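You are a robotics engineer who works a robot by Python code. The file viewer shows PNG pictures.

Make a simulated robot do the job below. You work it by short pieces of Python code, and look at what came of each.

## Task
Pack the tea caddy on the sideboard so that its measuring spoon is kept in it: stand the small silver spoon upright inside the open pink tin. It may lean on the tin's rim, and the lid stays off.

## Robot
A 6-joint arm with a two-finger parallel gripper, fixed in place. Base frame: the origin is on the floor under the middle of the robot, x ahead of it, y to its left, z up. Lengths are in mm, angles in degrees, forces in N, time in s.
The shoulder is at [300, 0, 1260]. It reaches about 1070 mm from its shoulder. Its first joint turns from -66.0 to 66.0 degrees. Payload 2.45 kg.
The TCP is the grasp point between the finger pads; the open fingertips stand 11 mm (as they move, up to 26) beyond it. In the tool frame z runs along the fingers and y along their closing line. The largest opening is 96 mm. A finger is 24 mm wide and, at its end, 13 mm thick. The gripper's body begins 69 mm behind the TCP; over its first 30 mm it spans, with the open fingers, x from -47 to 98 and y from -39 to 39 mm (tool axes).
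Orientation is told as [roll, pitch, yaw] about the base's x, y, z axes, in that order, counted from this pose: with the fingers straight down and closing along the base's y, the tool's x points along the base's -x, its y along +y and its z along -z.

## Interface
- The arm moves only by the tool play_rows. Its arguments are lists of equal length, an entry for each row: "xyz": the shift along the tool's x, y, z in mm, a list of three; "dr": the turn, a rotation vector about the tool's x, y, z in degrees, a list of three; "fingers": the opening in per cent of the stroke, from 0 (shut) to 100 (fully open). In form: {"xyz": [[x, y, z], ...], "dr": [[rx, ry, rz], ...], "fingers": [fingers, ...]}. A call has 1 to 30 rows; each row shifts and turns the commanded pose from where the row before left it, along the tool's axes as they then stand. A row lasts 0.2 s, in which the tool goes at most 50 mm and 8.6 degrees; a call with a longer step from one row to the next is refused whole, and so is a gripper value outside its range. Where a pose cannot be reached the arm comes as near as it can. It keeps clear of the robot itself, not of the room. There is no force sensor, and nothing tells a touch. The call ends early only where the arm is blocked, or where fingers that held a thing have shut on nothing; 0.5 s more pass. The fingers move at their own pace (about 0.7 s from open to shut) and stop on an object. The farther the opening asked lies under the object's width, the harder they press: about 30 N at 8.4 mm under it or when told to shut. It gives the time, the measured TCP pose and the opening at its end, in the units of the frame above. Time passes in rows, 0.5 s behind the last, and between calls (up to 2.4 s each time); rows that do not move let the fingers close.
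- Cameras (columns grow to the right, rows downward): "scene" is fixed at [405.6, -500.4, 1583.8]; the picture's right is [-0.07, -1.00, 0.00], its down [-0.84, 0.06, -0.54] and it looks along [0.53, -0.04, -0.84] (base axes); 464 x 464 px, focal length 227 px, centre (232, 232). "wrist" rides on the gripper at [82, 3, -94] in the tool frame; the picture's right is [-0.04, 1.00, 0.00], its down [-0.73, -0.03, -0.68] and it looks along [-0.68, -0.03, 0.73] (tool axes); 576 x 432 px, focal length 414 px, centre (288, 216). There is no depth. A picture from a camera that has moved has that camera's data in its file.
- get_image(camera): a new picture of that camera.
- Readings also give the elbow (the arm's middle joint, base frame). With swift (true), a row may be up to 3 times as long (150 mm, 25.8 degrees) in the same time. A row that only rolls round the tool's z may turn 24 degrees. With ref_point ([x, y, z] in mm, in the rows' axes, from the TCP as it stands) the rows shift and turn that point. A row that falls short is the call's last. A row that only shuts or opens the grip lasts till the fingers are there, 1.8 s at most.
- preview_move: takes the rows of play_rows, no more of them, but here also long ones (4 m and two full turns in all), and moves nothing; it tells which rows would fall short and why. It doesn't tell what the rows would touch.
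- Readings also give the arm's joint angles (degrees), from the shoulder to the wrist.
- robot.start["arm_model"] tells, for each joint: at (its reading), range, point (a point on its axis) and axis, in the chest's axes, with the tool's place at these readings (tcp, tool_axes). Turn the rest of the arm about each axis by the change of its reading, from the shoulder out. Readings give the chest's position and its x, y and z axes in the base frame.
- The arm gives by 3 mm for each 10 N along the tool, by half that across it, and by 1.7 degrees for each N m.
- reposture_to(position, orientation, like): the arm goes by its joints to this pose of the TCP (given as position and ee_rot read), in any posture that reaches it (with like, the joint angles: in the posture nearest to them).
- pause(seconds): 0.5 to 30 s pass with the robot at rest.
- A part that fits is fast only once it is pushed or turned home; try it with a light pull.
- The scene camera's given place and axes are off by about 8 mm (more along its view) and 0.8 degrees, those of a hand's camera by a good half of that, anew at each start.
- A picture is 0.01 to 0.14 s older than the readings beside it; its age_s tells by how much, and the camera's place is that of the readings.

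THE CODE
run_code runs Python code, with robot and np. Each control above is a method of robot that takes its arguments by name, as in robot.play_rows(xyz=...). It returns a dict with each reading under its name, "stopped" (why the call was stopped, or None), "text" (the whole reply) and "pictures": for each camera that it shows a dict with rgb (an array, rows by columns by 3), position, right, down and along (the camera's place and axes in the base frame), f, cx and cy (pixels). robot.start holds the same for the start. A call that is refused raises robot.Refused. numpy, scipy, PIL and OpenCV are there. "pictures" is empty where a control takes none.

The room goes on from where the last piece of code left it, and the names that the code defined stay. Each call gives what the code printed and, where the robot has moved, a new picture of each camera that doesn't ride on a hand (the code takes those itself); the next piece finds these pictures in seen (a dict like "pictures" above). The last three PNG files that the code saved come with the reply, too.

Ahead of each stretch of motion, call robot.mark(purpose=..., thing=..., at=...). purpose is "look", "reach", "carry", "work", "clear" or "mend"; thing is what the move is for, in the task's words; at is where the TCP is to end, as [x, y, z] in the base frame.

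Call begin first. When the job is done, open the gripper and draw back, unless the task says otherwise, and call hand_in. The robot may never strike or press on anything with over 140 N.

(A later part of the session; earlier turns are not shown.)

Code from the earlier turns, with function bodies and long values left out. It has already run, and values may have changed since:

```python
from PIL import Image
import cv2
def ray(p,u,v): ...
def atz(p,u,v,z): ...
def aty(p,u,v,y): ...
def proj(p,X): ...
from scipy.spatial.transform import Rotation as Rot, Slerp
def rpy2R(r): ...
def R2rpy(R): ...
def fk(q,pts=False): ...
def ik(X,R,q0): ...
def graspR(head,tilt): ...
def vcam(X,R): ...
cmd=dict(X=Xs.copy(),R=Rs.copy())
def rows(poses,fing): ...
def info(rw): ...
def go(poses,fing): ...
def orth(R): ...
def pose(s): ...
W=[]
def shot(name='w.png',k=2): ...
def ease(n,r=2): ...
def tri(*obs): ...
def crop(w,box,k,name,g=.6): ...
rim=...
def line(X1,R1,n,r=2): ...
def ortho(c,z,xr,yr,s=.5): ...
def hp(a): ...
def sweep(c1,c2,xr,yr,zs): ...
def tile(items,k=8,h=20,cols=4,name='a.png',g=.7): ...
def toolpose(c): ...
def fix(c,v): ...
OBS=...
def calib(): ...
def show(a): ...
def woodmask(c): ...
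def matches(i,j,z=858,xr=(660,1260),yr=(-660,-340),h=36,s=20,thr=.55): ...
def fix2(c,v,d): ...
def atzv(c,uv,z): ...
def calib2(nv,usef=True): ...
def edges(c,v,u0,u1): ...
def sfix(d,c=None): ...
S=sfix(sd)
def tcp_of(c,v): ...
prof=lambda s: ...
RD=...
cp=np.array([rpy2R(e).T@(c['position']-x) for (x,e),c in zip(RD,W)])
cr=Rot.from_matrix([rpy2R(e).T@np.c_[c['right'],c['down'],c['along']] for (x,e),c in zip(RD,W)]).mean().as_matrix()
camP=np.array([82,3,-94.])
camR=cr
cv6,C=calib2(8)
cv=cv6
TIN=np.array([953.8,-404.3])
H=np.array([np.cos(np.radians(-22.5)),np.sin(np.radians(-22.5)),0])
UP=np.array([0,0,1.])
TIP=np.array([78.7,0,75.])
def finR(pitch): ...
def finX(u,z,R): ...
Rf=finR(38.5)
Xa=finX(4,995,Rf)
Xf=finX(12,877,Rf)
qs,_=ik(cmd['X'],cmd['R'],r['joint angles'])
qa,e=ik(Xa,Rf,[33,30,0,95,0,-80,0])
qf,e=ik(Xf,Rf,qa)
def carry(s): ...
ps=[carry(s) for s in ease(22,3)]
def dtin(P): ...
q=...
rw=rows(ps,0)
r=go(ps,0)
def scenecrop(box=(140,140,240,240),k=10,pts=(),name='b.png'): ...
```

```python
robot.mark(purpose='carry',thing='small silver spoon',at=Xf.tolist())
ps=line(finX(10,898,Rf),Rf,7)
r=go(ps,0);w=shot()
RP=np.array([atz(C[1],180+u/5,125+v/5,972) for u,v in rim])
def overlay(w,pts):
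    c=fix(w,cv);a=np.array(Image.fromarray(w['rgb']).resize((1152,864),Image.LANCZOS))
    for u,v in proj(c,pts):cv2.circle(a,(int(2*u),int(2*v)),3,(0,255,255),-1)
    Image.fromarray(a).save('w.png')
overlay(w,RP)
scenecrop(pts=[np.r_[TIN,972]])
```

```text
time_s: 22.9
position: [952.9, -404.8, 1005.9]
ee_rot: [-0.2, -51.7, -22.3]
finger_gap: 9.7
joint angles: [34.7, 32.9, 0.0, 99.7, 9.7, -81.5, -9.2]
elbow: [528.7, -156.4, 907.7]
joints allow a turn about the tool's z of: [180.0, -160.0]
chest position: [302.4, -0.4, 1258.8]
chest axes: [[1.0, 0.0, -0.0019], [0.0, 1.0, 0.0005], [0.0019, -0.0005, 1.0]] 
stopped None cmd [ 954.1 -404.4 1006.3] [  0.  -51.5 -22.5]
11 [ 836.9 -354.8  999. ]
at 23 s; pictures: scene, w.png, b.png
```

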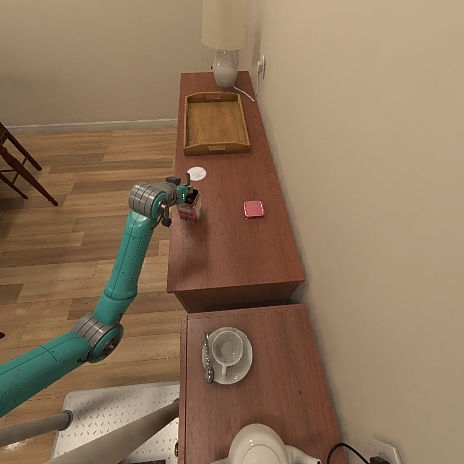

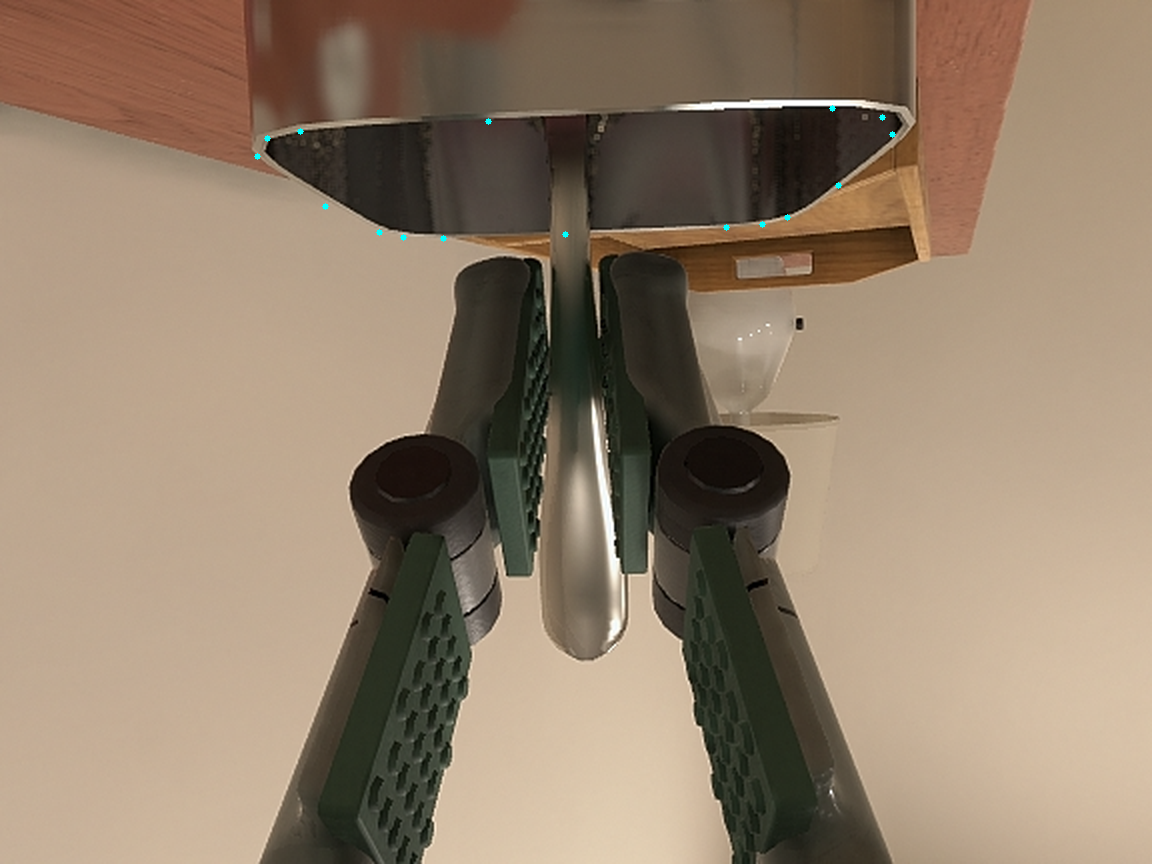

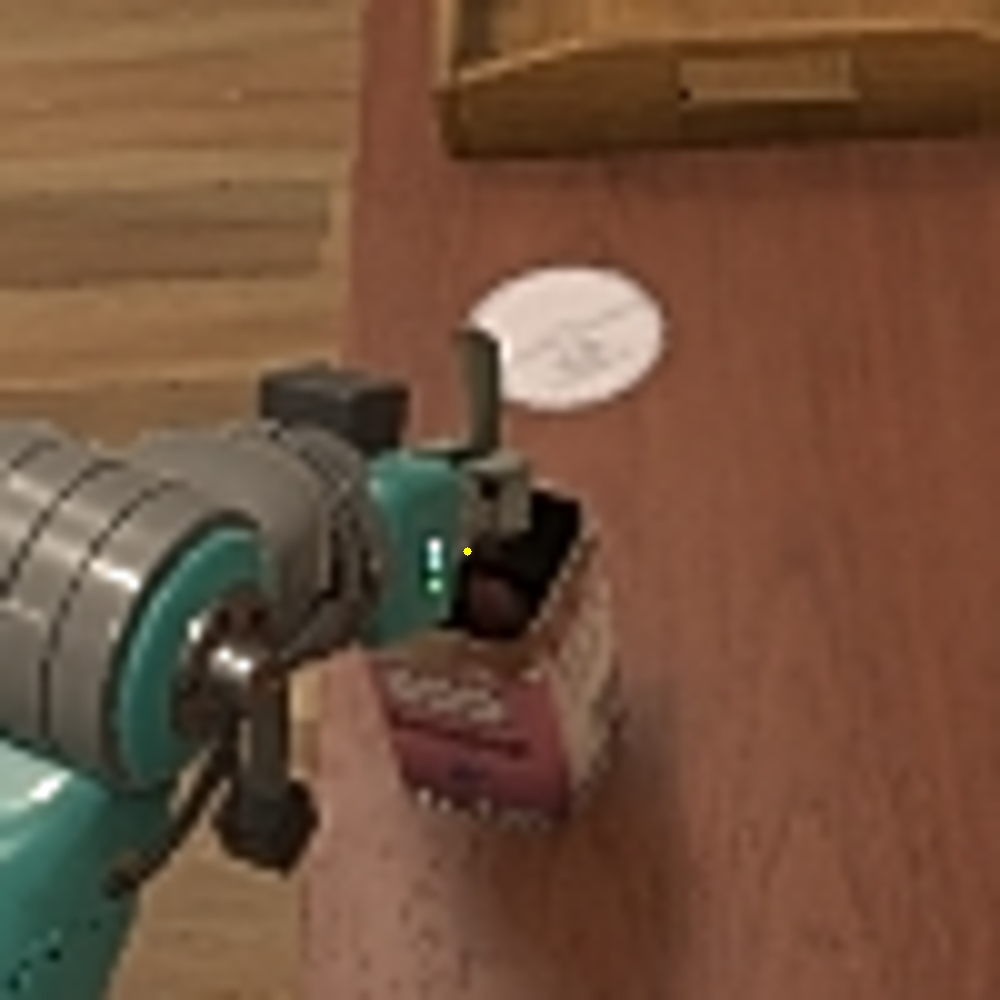

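```python
side=Rf[:,1]*1.2
Xf=finX(12,877,Rf)+side
robot.mark(purpose='carry',thing='small silver spoon',at=Xf.tolist())
X0=cmd['X'].copy()
ps=[(X0+(Xf-X0)*s,Rf) for s in (.25,.55,.78,.92,1)]
r=go(ps,0);w=shot();overlay(w,RP)
Image.fromarray(np.hstack([W[i]['rgb'][200:350,240:340] for i in (-2,-1)])).resize((1200,900),Image.BICUBIC).save('a.png')
```

```text
time_s: 24.1
position: [954.1, -402.6, 985.6]
ee_rot: [-0.2, -51.7, -22.3]
finger_gap: 9.7
joint angles: [34.4, 31.4, 0.0, 98.8, 9.5, -79.2, -9.3]
elbow: [522.0, -151.0, 900.2]
joints allow a turn about the tool's z of: [180.0, -160.0]
chest position: [302.4, -0.4, 1258.8]
chest axes: [[1.0, 0.0, -0.0019], [0.0, 1.0, 0.0005], [0.0019, -0.0005, 1.0]] 
stopped None cmd [ 956.4 -404.1  985.3] [  0.  -51.5 -22.5]
12 [ 839. -353.  979.]
at 24 s; pictures: scene, w.png, a.png
```

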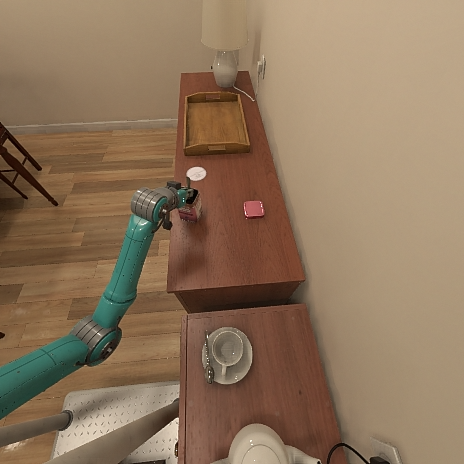

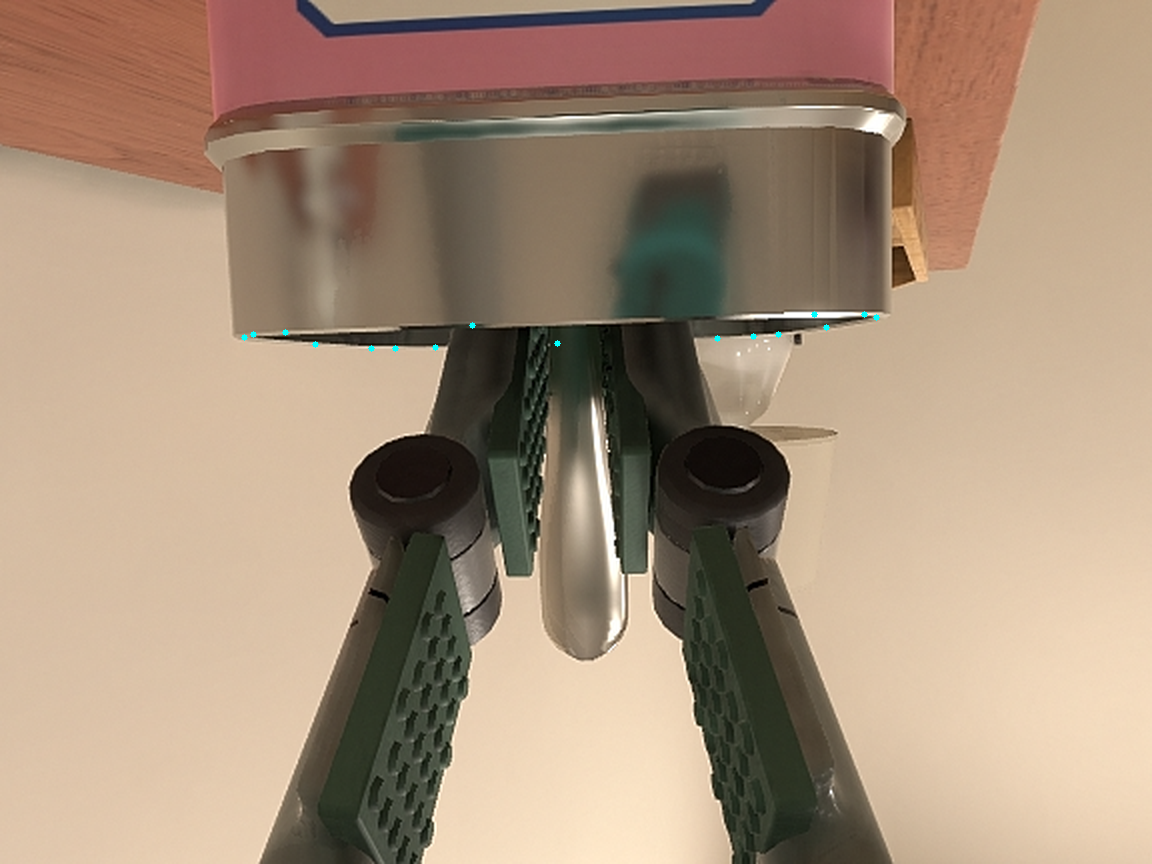

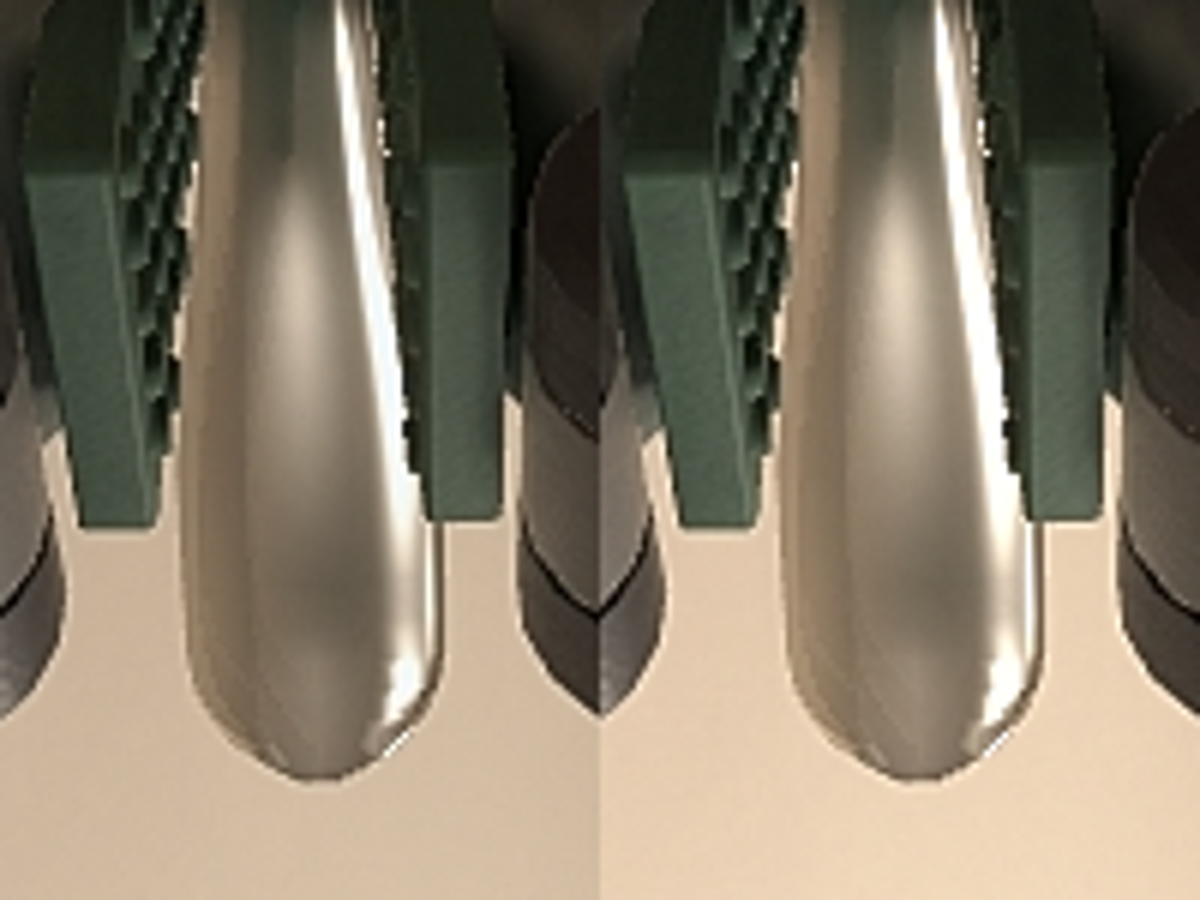

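```python
side=Rf[:,1]*0.5
Xf=finX(12.5,872,Rf)+side
robot.mark(purpose='carry',thing='small silver spoon',at=Xf.tolist())
r=go(line(Xf,Rf,2),0);w=shot();overlay(w,RP)
Image.fromarray(np.hstack([W[i]['rgb'][200:350,240:340] for i in (-2,-1)])).resize((1200,900),Image.BICUBIC).save('a.png')
```

```text
time_s: 24.8
position: [954.6, -404.0, 982.2]
ee_rot: [-0.1, -51.7, -22.3]
finger_gap: 9.7
joint angles: [34.4, 31.2, 0.0, 98.3, 9.5, -78.5, -9.5]
elbow: [517.2, -150.7, 899.5]
joints allow a turn about the tool's z of: [180.0, -160.0]
chest position: [302.4, -0.4, 1258.8]
chest axes: [[1.0, 0.0, -0.0019], [0.0, 1.0, 0.0005], [0.0019, -0.0005, 1.0]] 
stopped None cmd [ 956.6 -404.9  980.3] [  0.  -51.5 -22.5]
13 [ 840.2 -353.4  974.4]
at 25 s; pictures: scene, w.png, a.png
```

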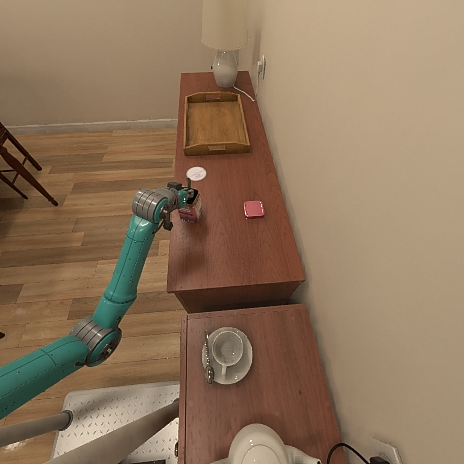

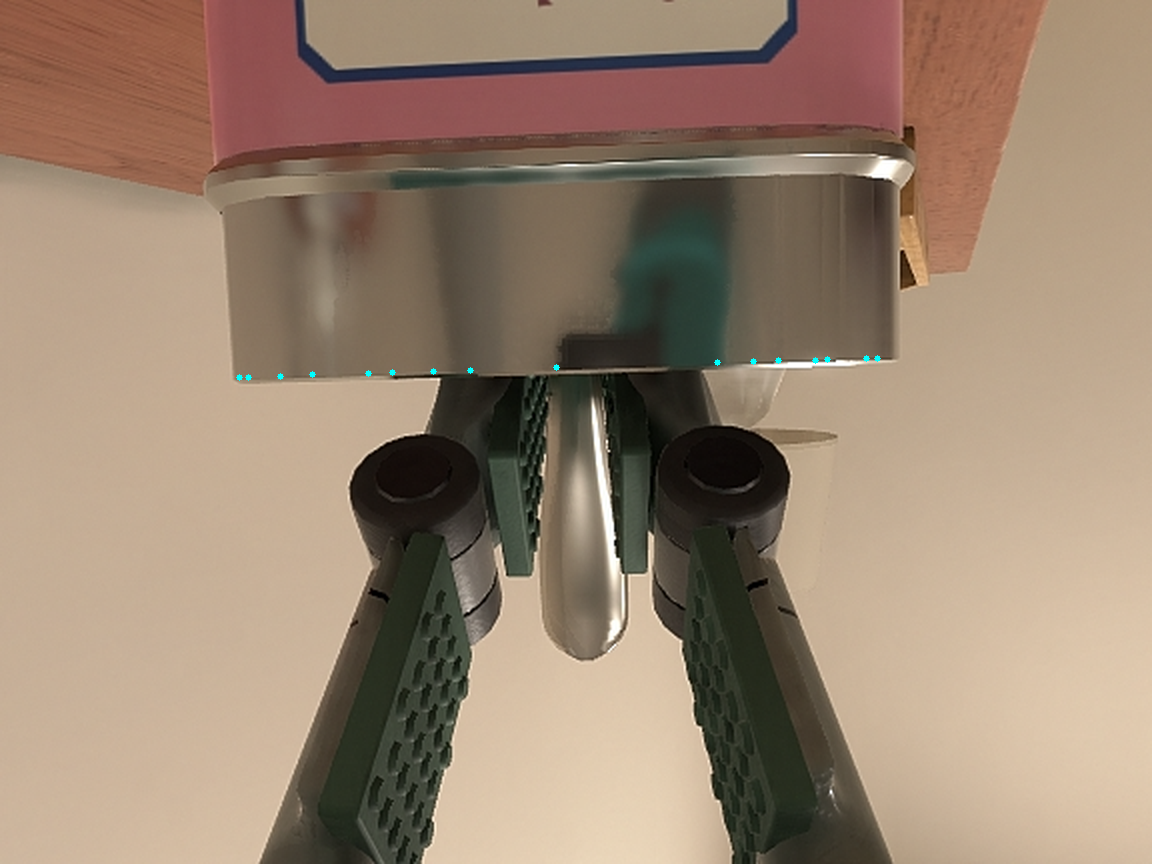

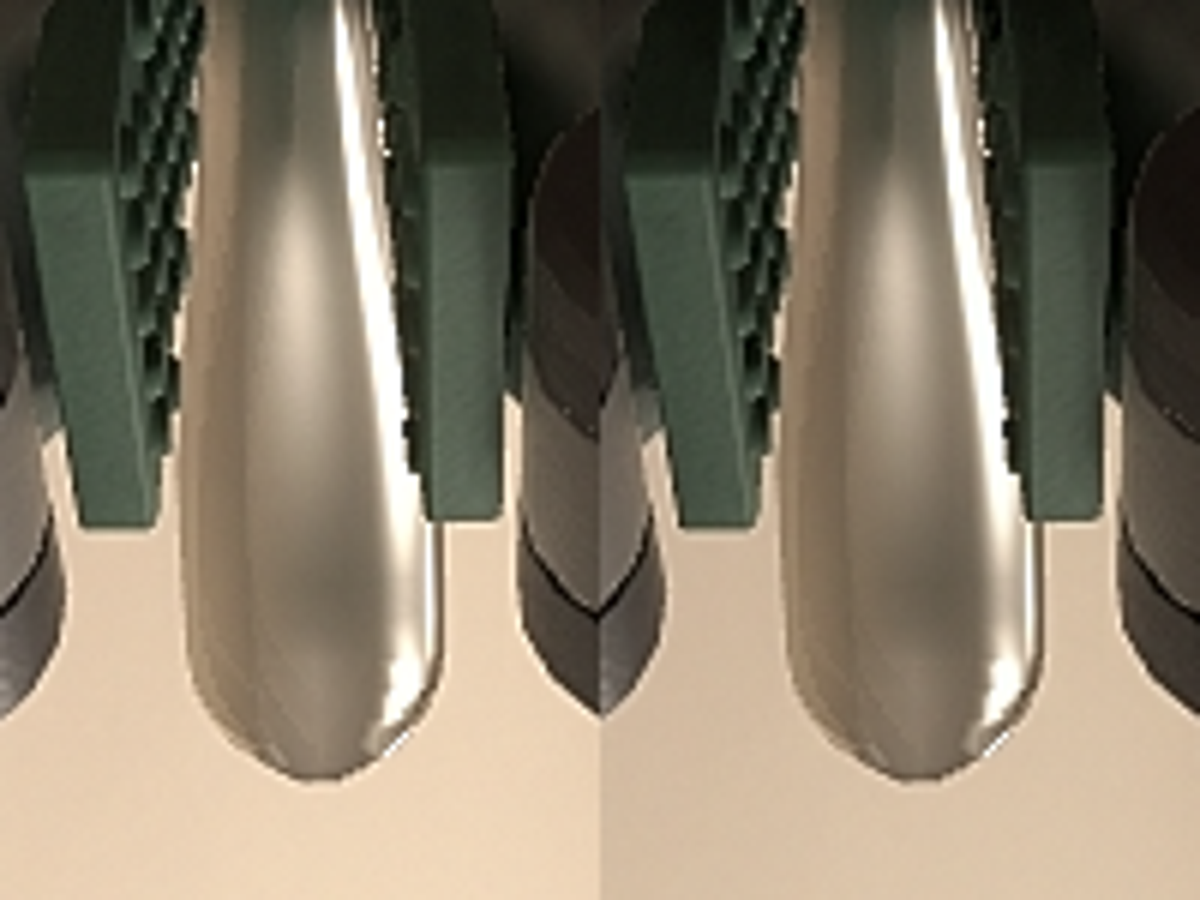

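```python
Xf=finX(12.5,865.5,Rf)+side*0.5
robot.mark(purpose='carry',thing='small silver spoon',at=Xf.tolist())
r=go(line(Xf,Rf,3),0);w=shot();overlay(w,RP)
Image.fromarray(np.hstack([W[i]['rgb'][200:350,240:340] for i in (-2,-1)])).resize((1200,900),Image.BICUBIC).save('a.png')
```

```text
time_s: 26.1
position: [955.1, -403.6, 974.8]
ee_rot: [-0.1, -51.7, -22.3]
finger_gap: 9.7
joint angles: [34.4, 30.8, 0.0, 97.9, 9.6, -77.8, -9.6]
elbow: [519.7, -147.4, 896.9]
joints allow a turn about the tool's z of: [180.0, -160.0]
chest position: [302.4, -0.4, 1258.8]
chest axes: [[1.0, 0.0, -0.0019], [0.0, 1.0, 0.0005], [0.0019, -0.0005, 1.0]] 
stopped None cmd [ 956.5 -405.1  973.8] [  0.  -51.5 -22.5]
14 [ 839.7 -353.6  967.6]
at 26 s; pictures: scene, w.png, a.png
```

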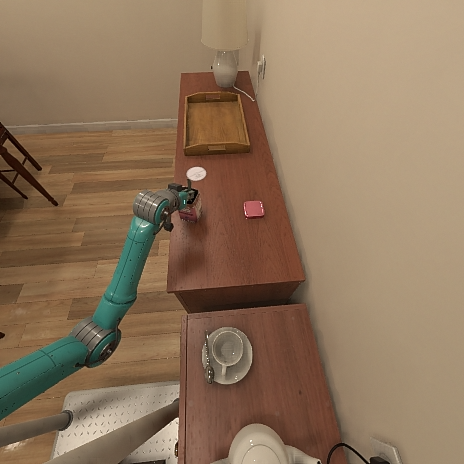

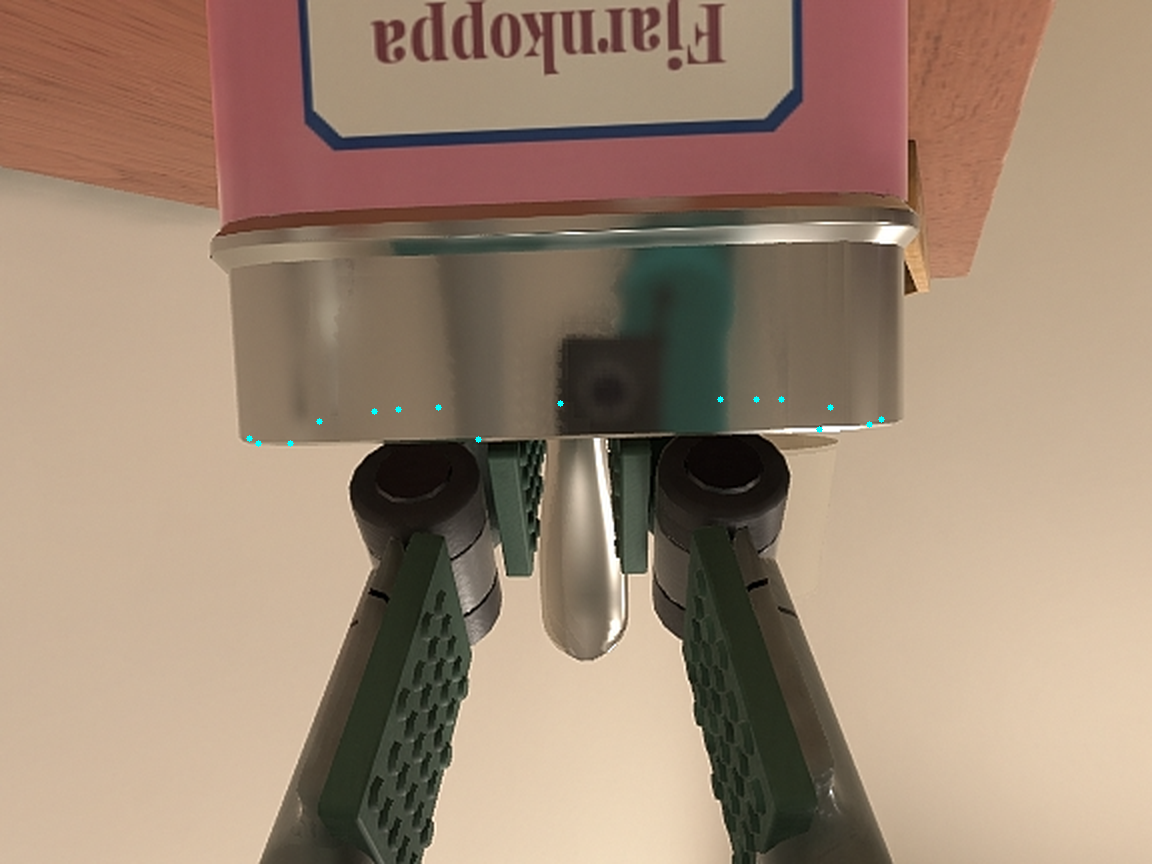

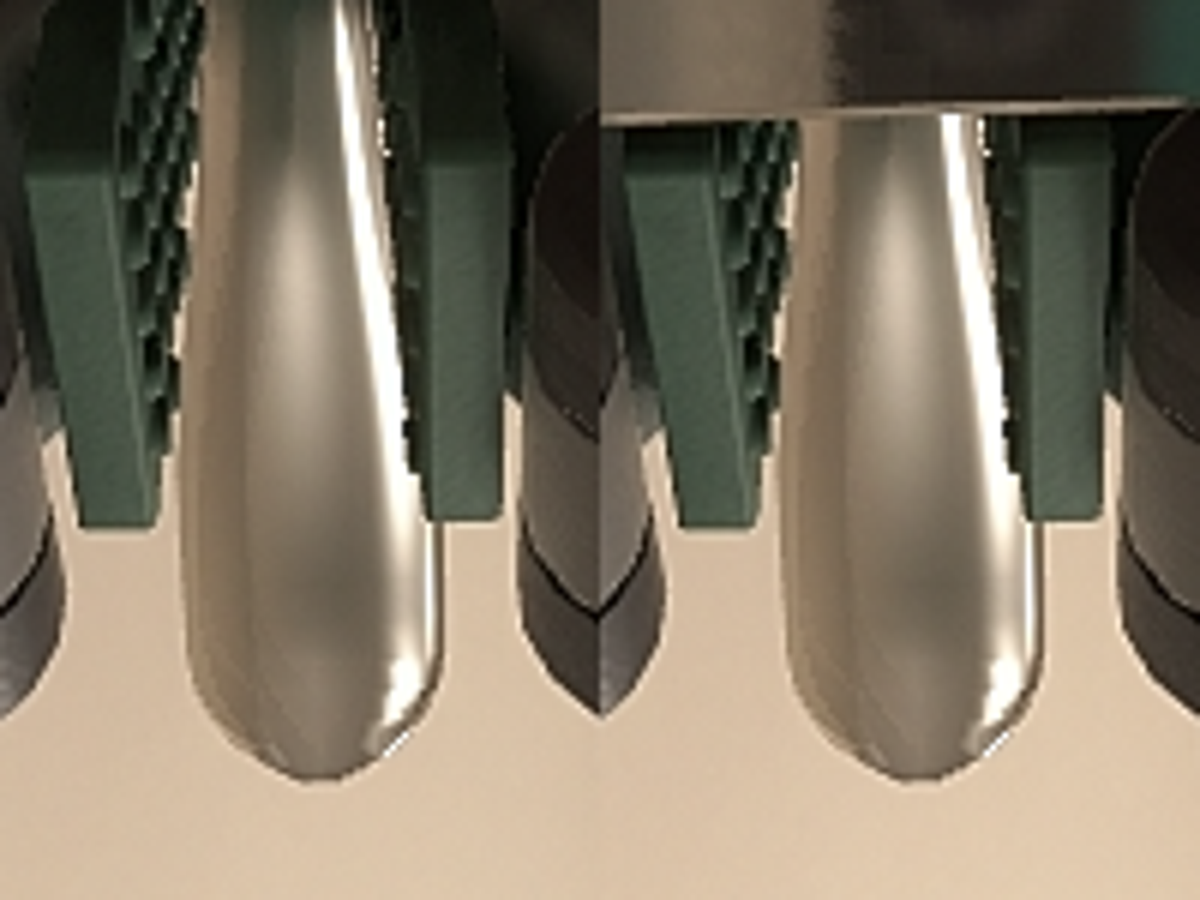

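```python
Xf=finX(13,863,Rf)+side*0.5
robot.mark(purpose='clear',thing='small silver spoon',at=Xf.tolist())
r=go([(Xf,Rf),(Xf,Rf)],[0,20]);w=shot()
scenecrop()
```

```text
time_s: 27.2
position: [957.7, -404.6, 972.1]
ee_rot: [-0.1, -51.6, -22.3]
finger_gap: 19.8
joint angles: [34.4, 30.9, 0.0, 97.4, 9.6, -77.4, -9.6]
elbow: [518.1, -149.7, 900.4]
joints allow a turn about the tool's z of: [180.0, -160.0]
chest position: [302.4, -0.4, 1258.8]
chest axes: [[1.0, 0.0, -0.0019], [0.0, 1.0, 0.0005], [0.0019, -0.0005, 1.0]] 
stopped None cmd [ 956.9 -405.3  971.3] [  0.  -51.5 -22.5]
15 [ 842.3 -355.2  966.3]
at 28 s; pictures: scene, w.png, b.png
```

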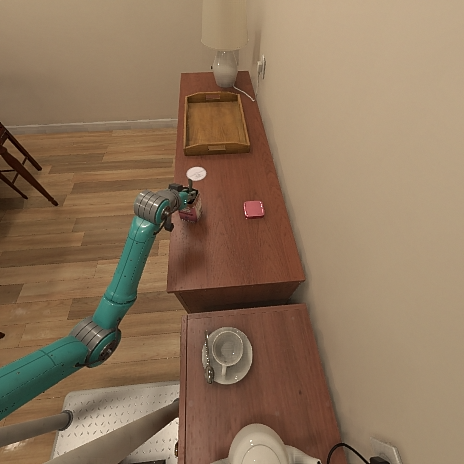

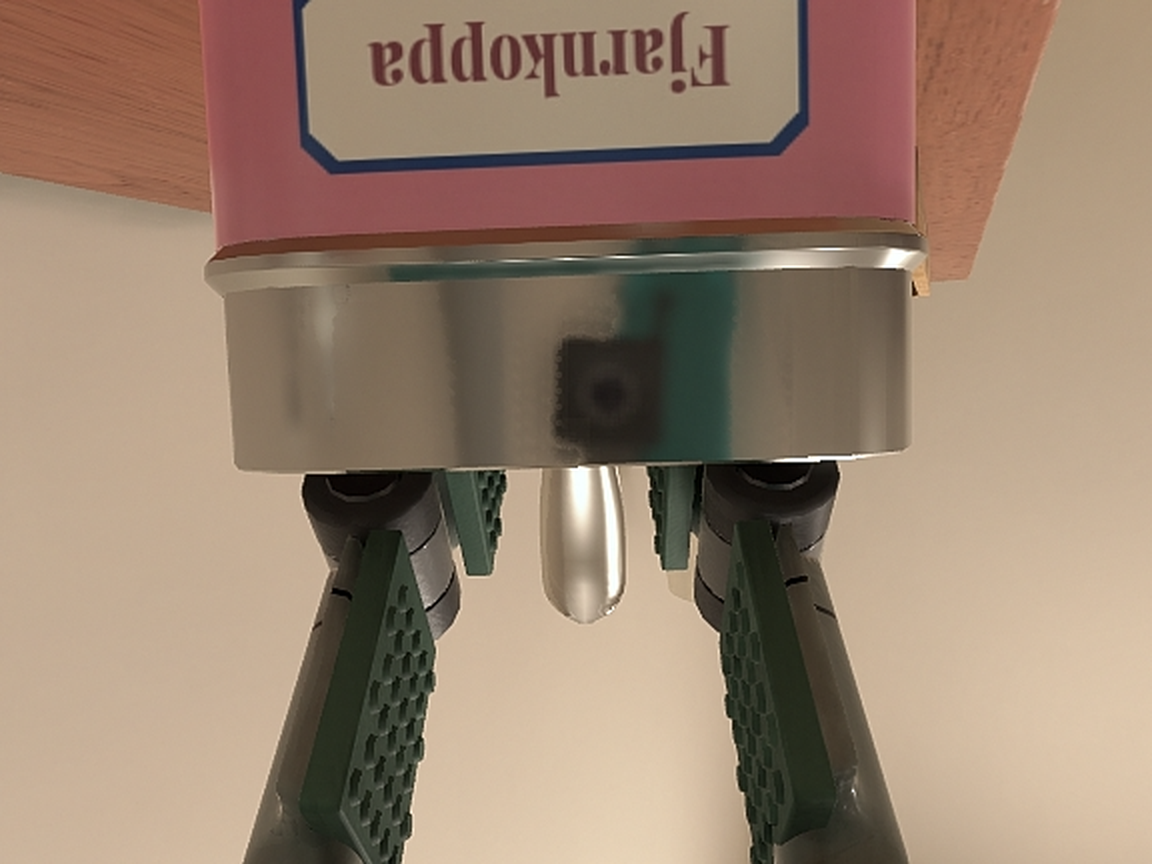

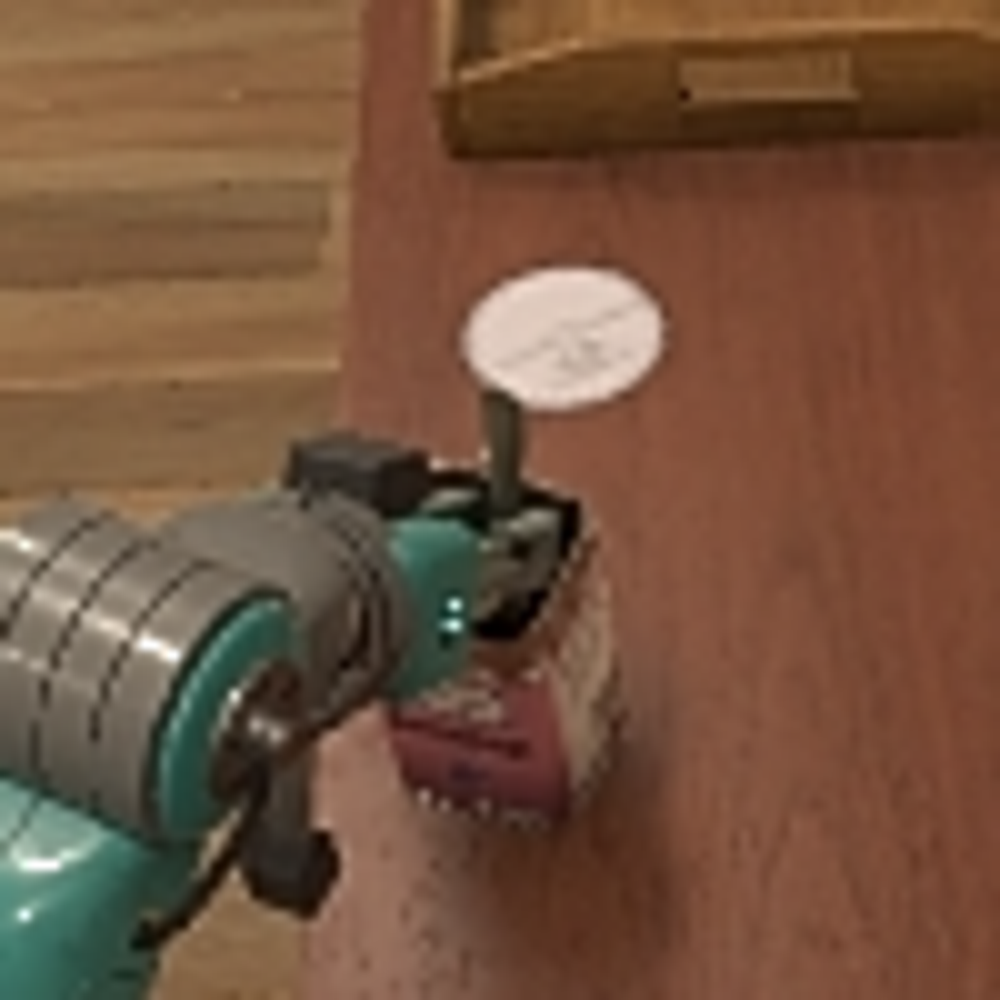

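```python
P0=cmd['X'].copy();P1=P0-H*45+UP*65;P2=P0-H*130+UP*95
ps=[((1-s)**2*P0+2*s*(1-s)*P1+s*s*P2,Rf) for s in ease(9,3)]
f=[20 if (x+Rf@[12,0,26])[2]<992 else 100 for x,_ in ps];print(f)
rw=rows(ps,f);info(rw);pv=robot.preview_move(**rw);print(pv['text'])
if 'every row' in pv['text']:
    robot.mark(purpose='clear',thing='small silver spoon',at=P2.tolist())
    r=go(ps,f);w=shot();overlay(w,RP);scenecrop(box=(150,150,280,250),k=9)
```

```text
[20, 20, 20, 100, 100, 100, 100, 100, 100]
9 max step 25.732621747081136 0.0
every row is in reach
time_s: 29.8
position: [833.9, -354.2, 1065.8]
ee_rot: [-0.5, -51.5, -22.1]
finger_gap: 95.8
joint angles: [37.7, 27.2, 0.0, 123.3, 11.8, -99.7, -7.7]
elbow: [494.8, -146.2, 881.7]
joints allow a turn about the tool's z of: [180.0, -160.0]
chest position: [302.3, -0.3, 1258.8]
chest axes: [[1.0, 0.0, -0.0018], [0.0, 1.0, 0.0004], [0.0018, -0.0004, 1.0]] 
stopped None cmd [ 836.8 -355.6 1066.3] [  0.  -51.5 -22.5]
16 [ 718.5 -305.  1059.6]
at 30 s; pictures: scene, w.png, b.png
```

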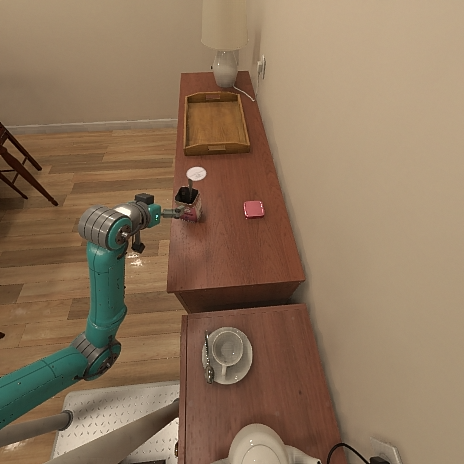

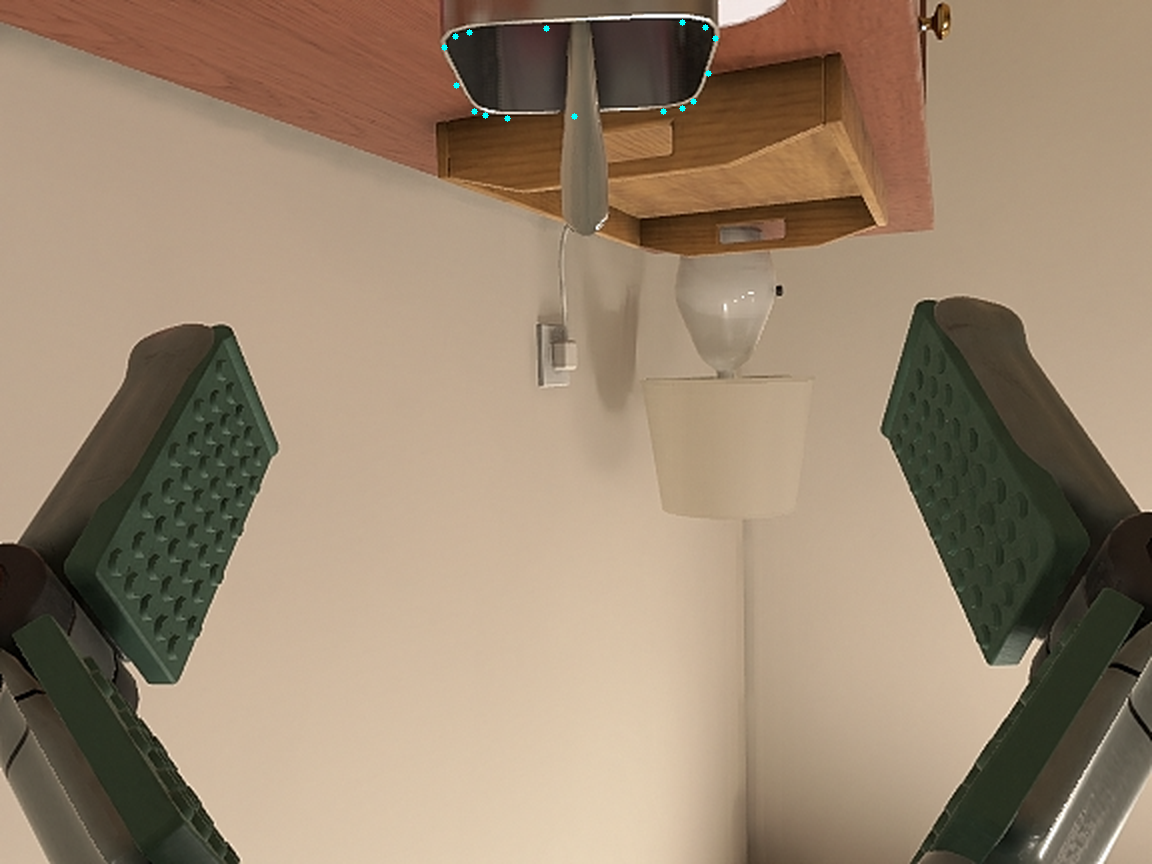

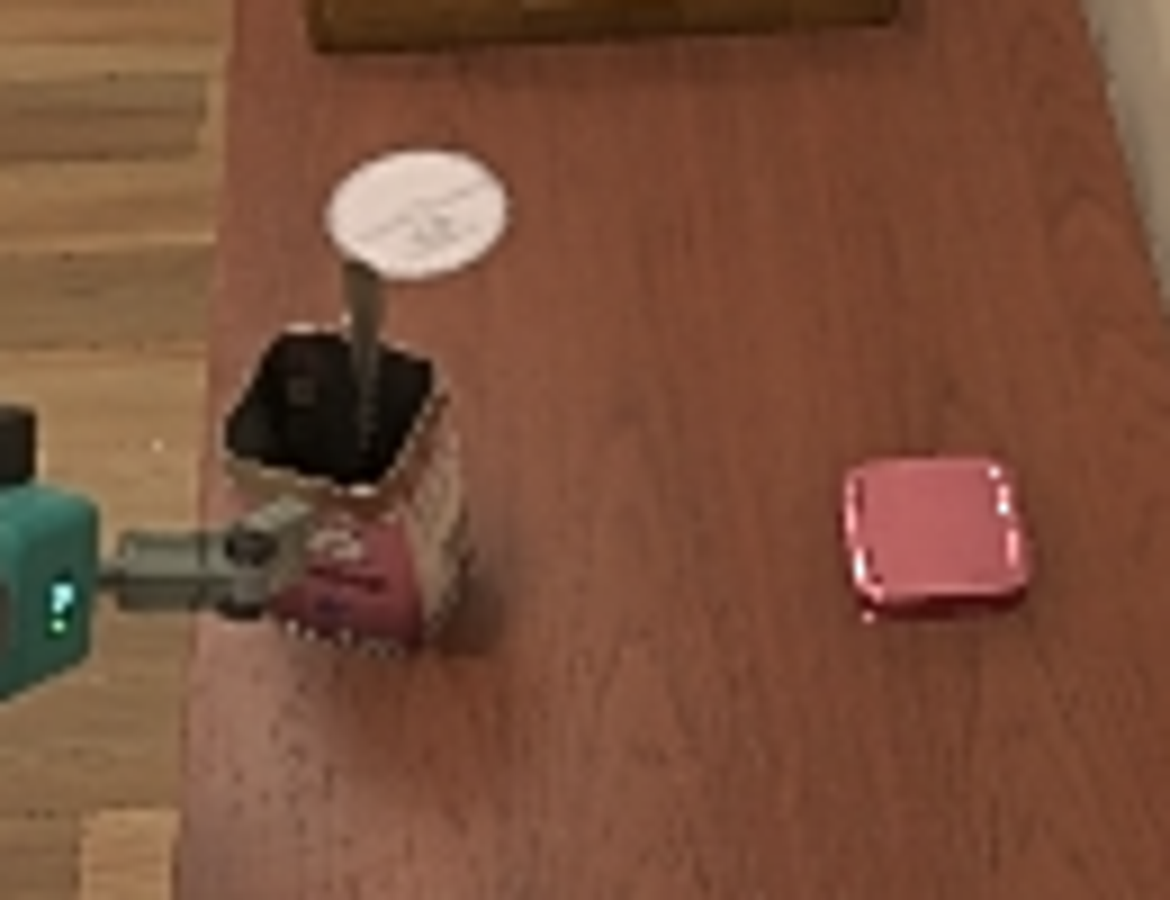

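```python
E,e=tri((fix(W[15],cv),293,312),(fix(W[16],cv),293,118));print(E,e)
d=E-(Xf+Rf@TIP);print('lean',np.degrees(np.arctan2(np.linalg.norm(d[:2]),d[2])),'len',np.linalg.norm(d))
w=shot()
```

```text
[ 987.9 -418.5 1011.6] [0.2 0.2]
lean 9.169376902304688 len 150.51002912382478
17 [ 718.5 -305.  1059.6]
at 30 s; pictures: w.png
```

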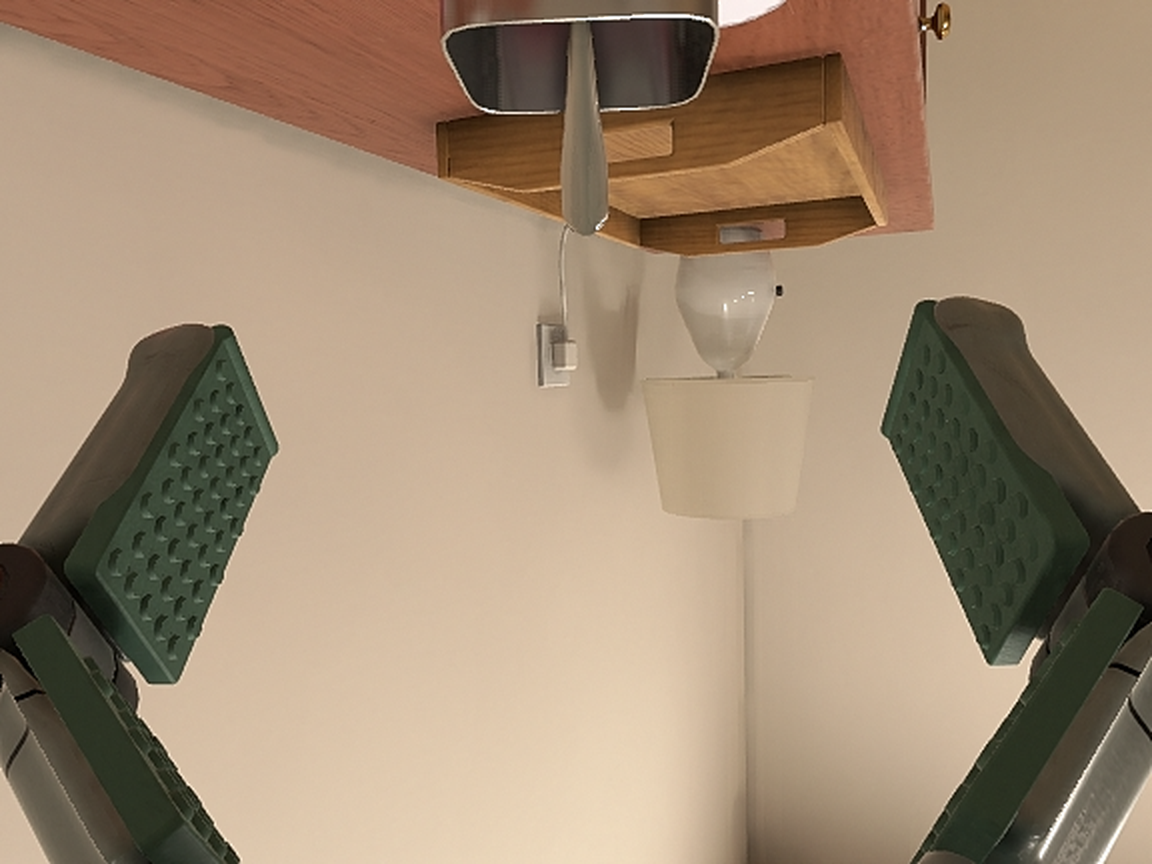

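```python
robot.pause(seconds=3);w=shot()
print(np.abs(W[-1]['rgb'][:130,260:330].astype(float)-W[16]['rgb'][:130,260:330]).mean())
```

```text
18 [ 718.9 -305.  1059.5]
12.187765567765569
at 33 s; pictures: scene, w.png
```

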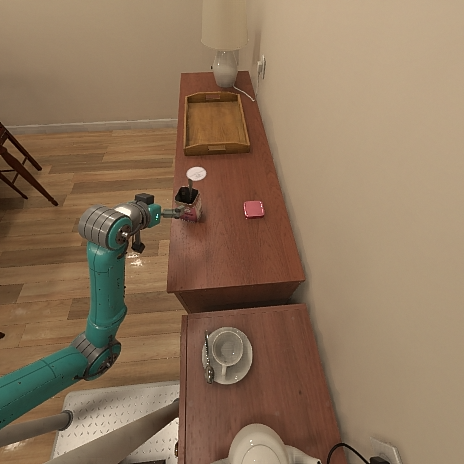

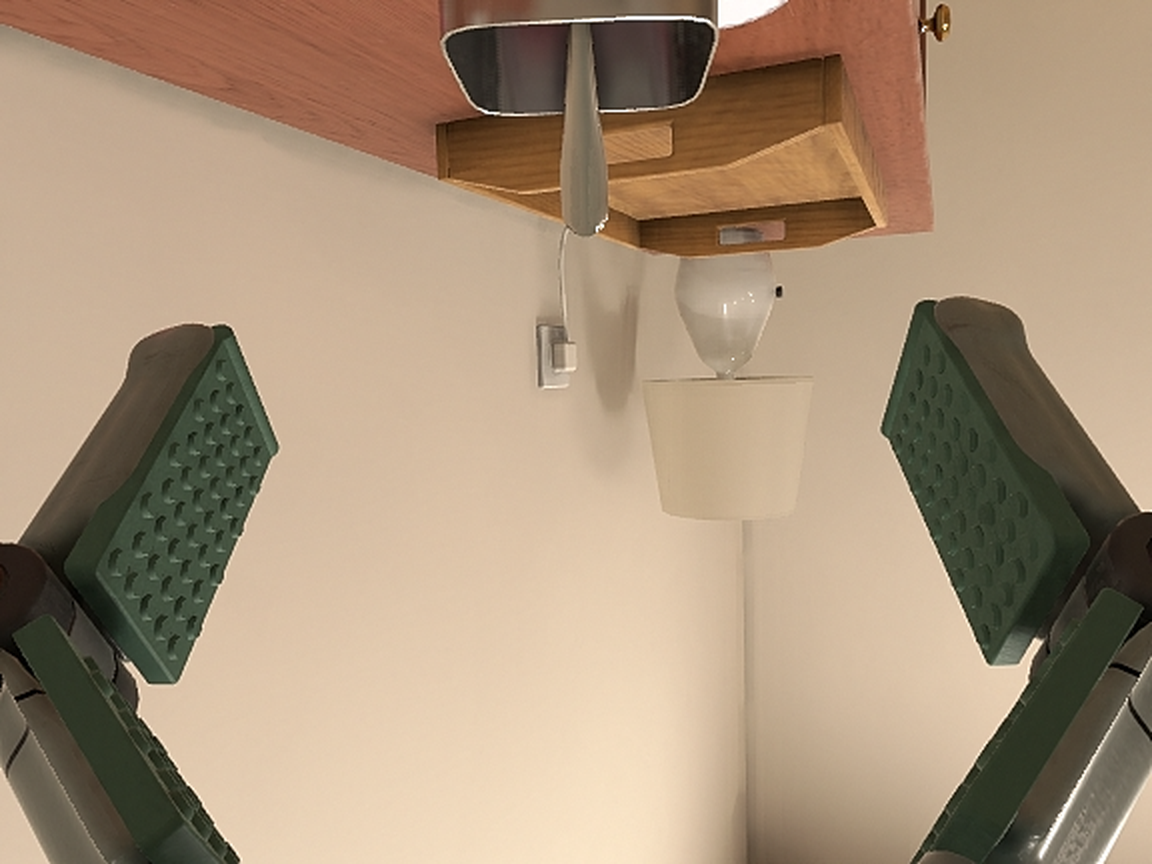

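Request:
hand_in()

```text
Handed in.
```

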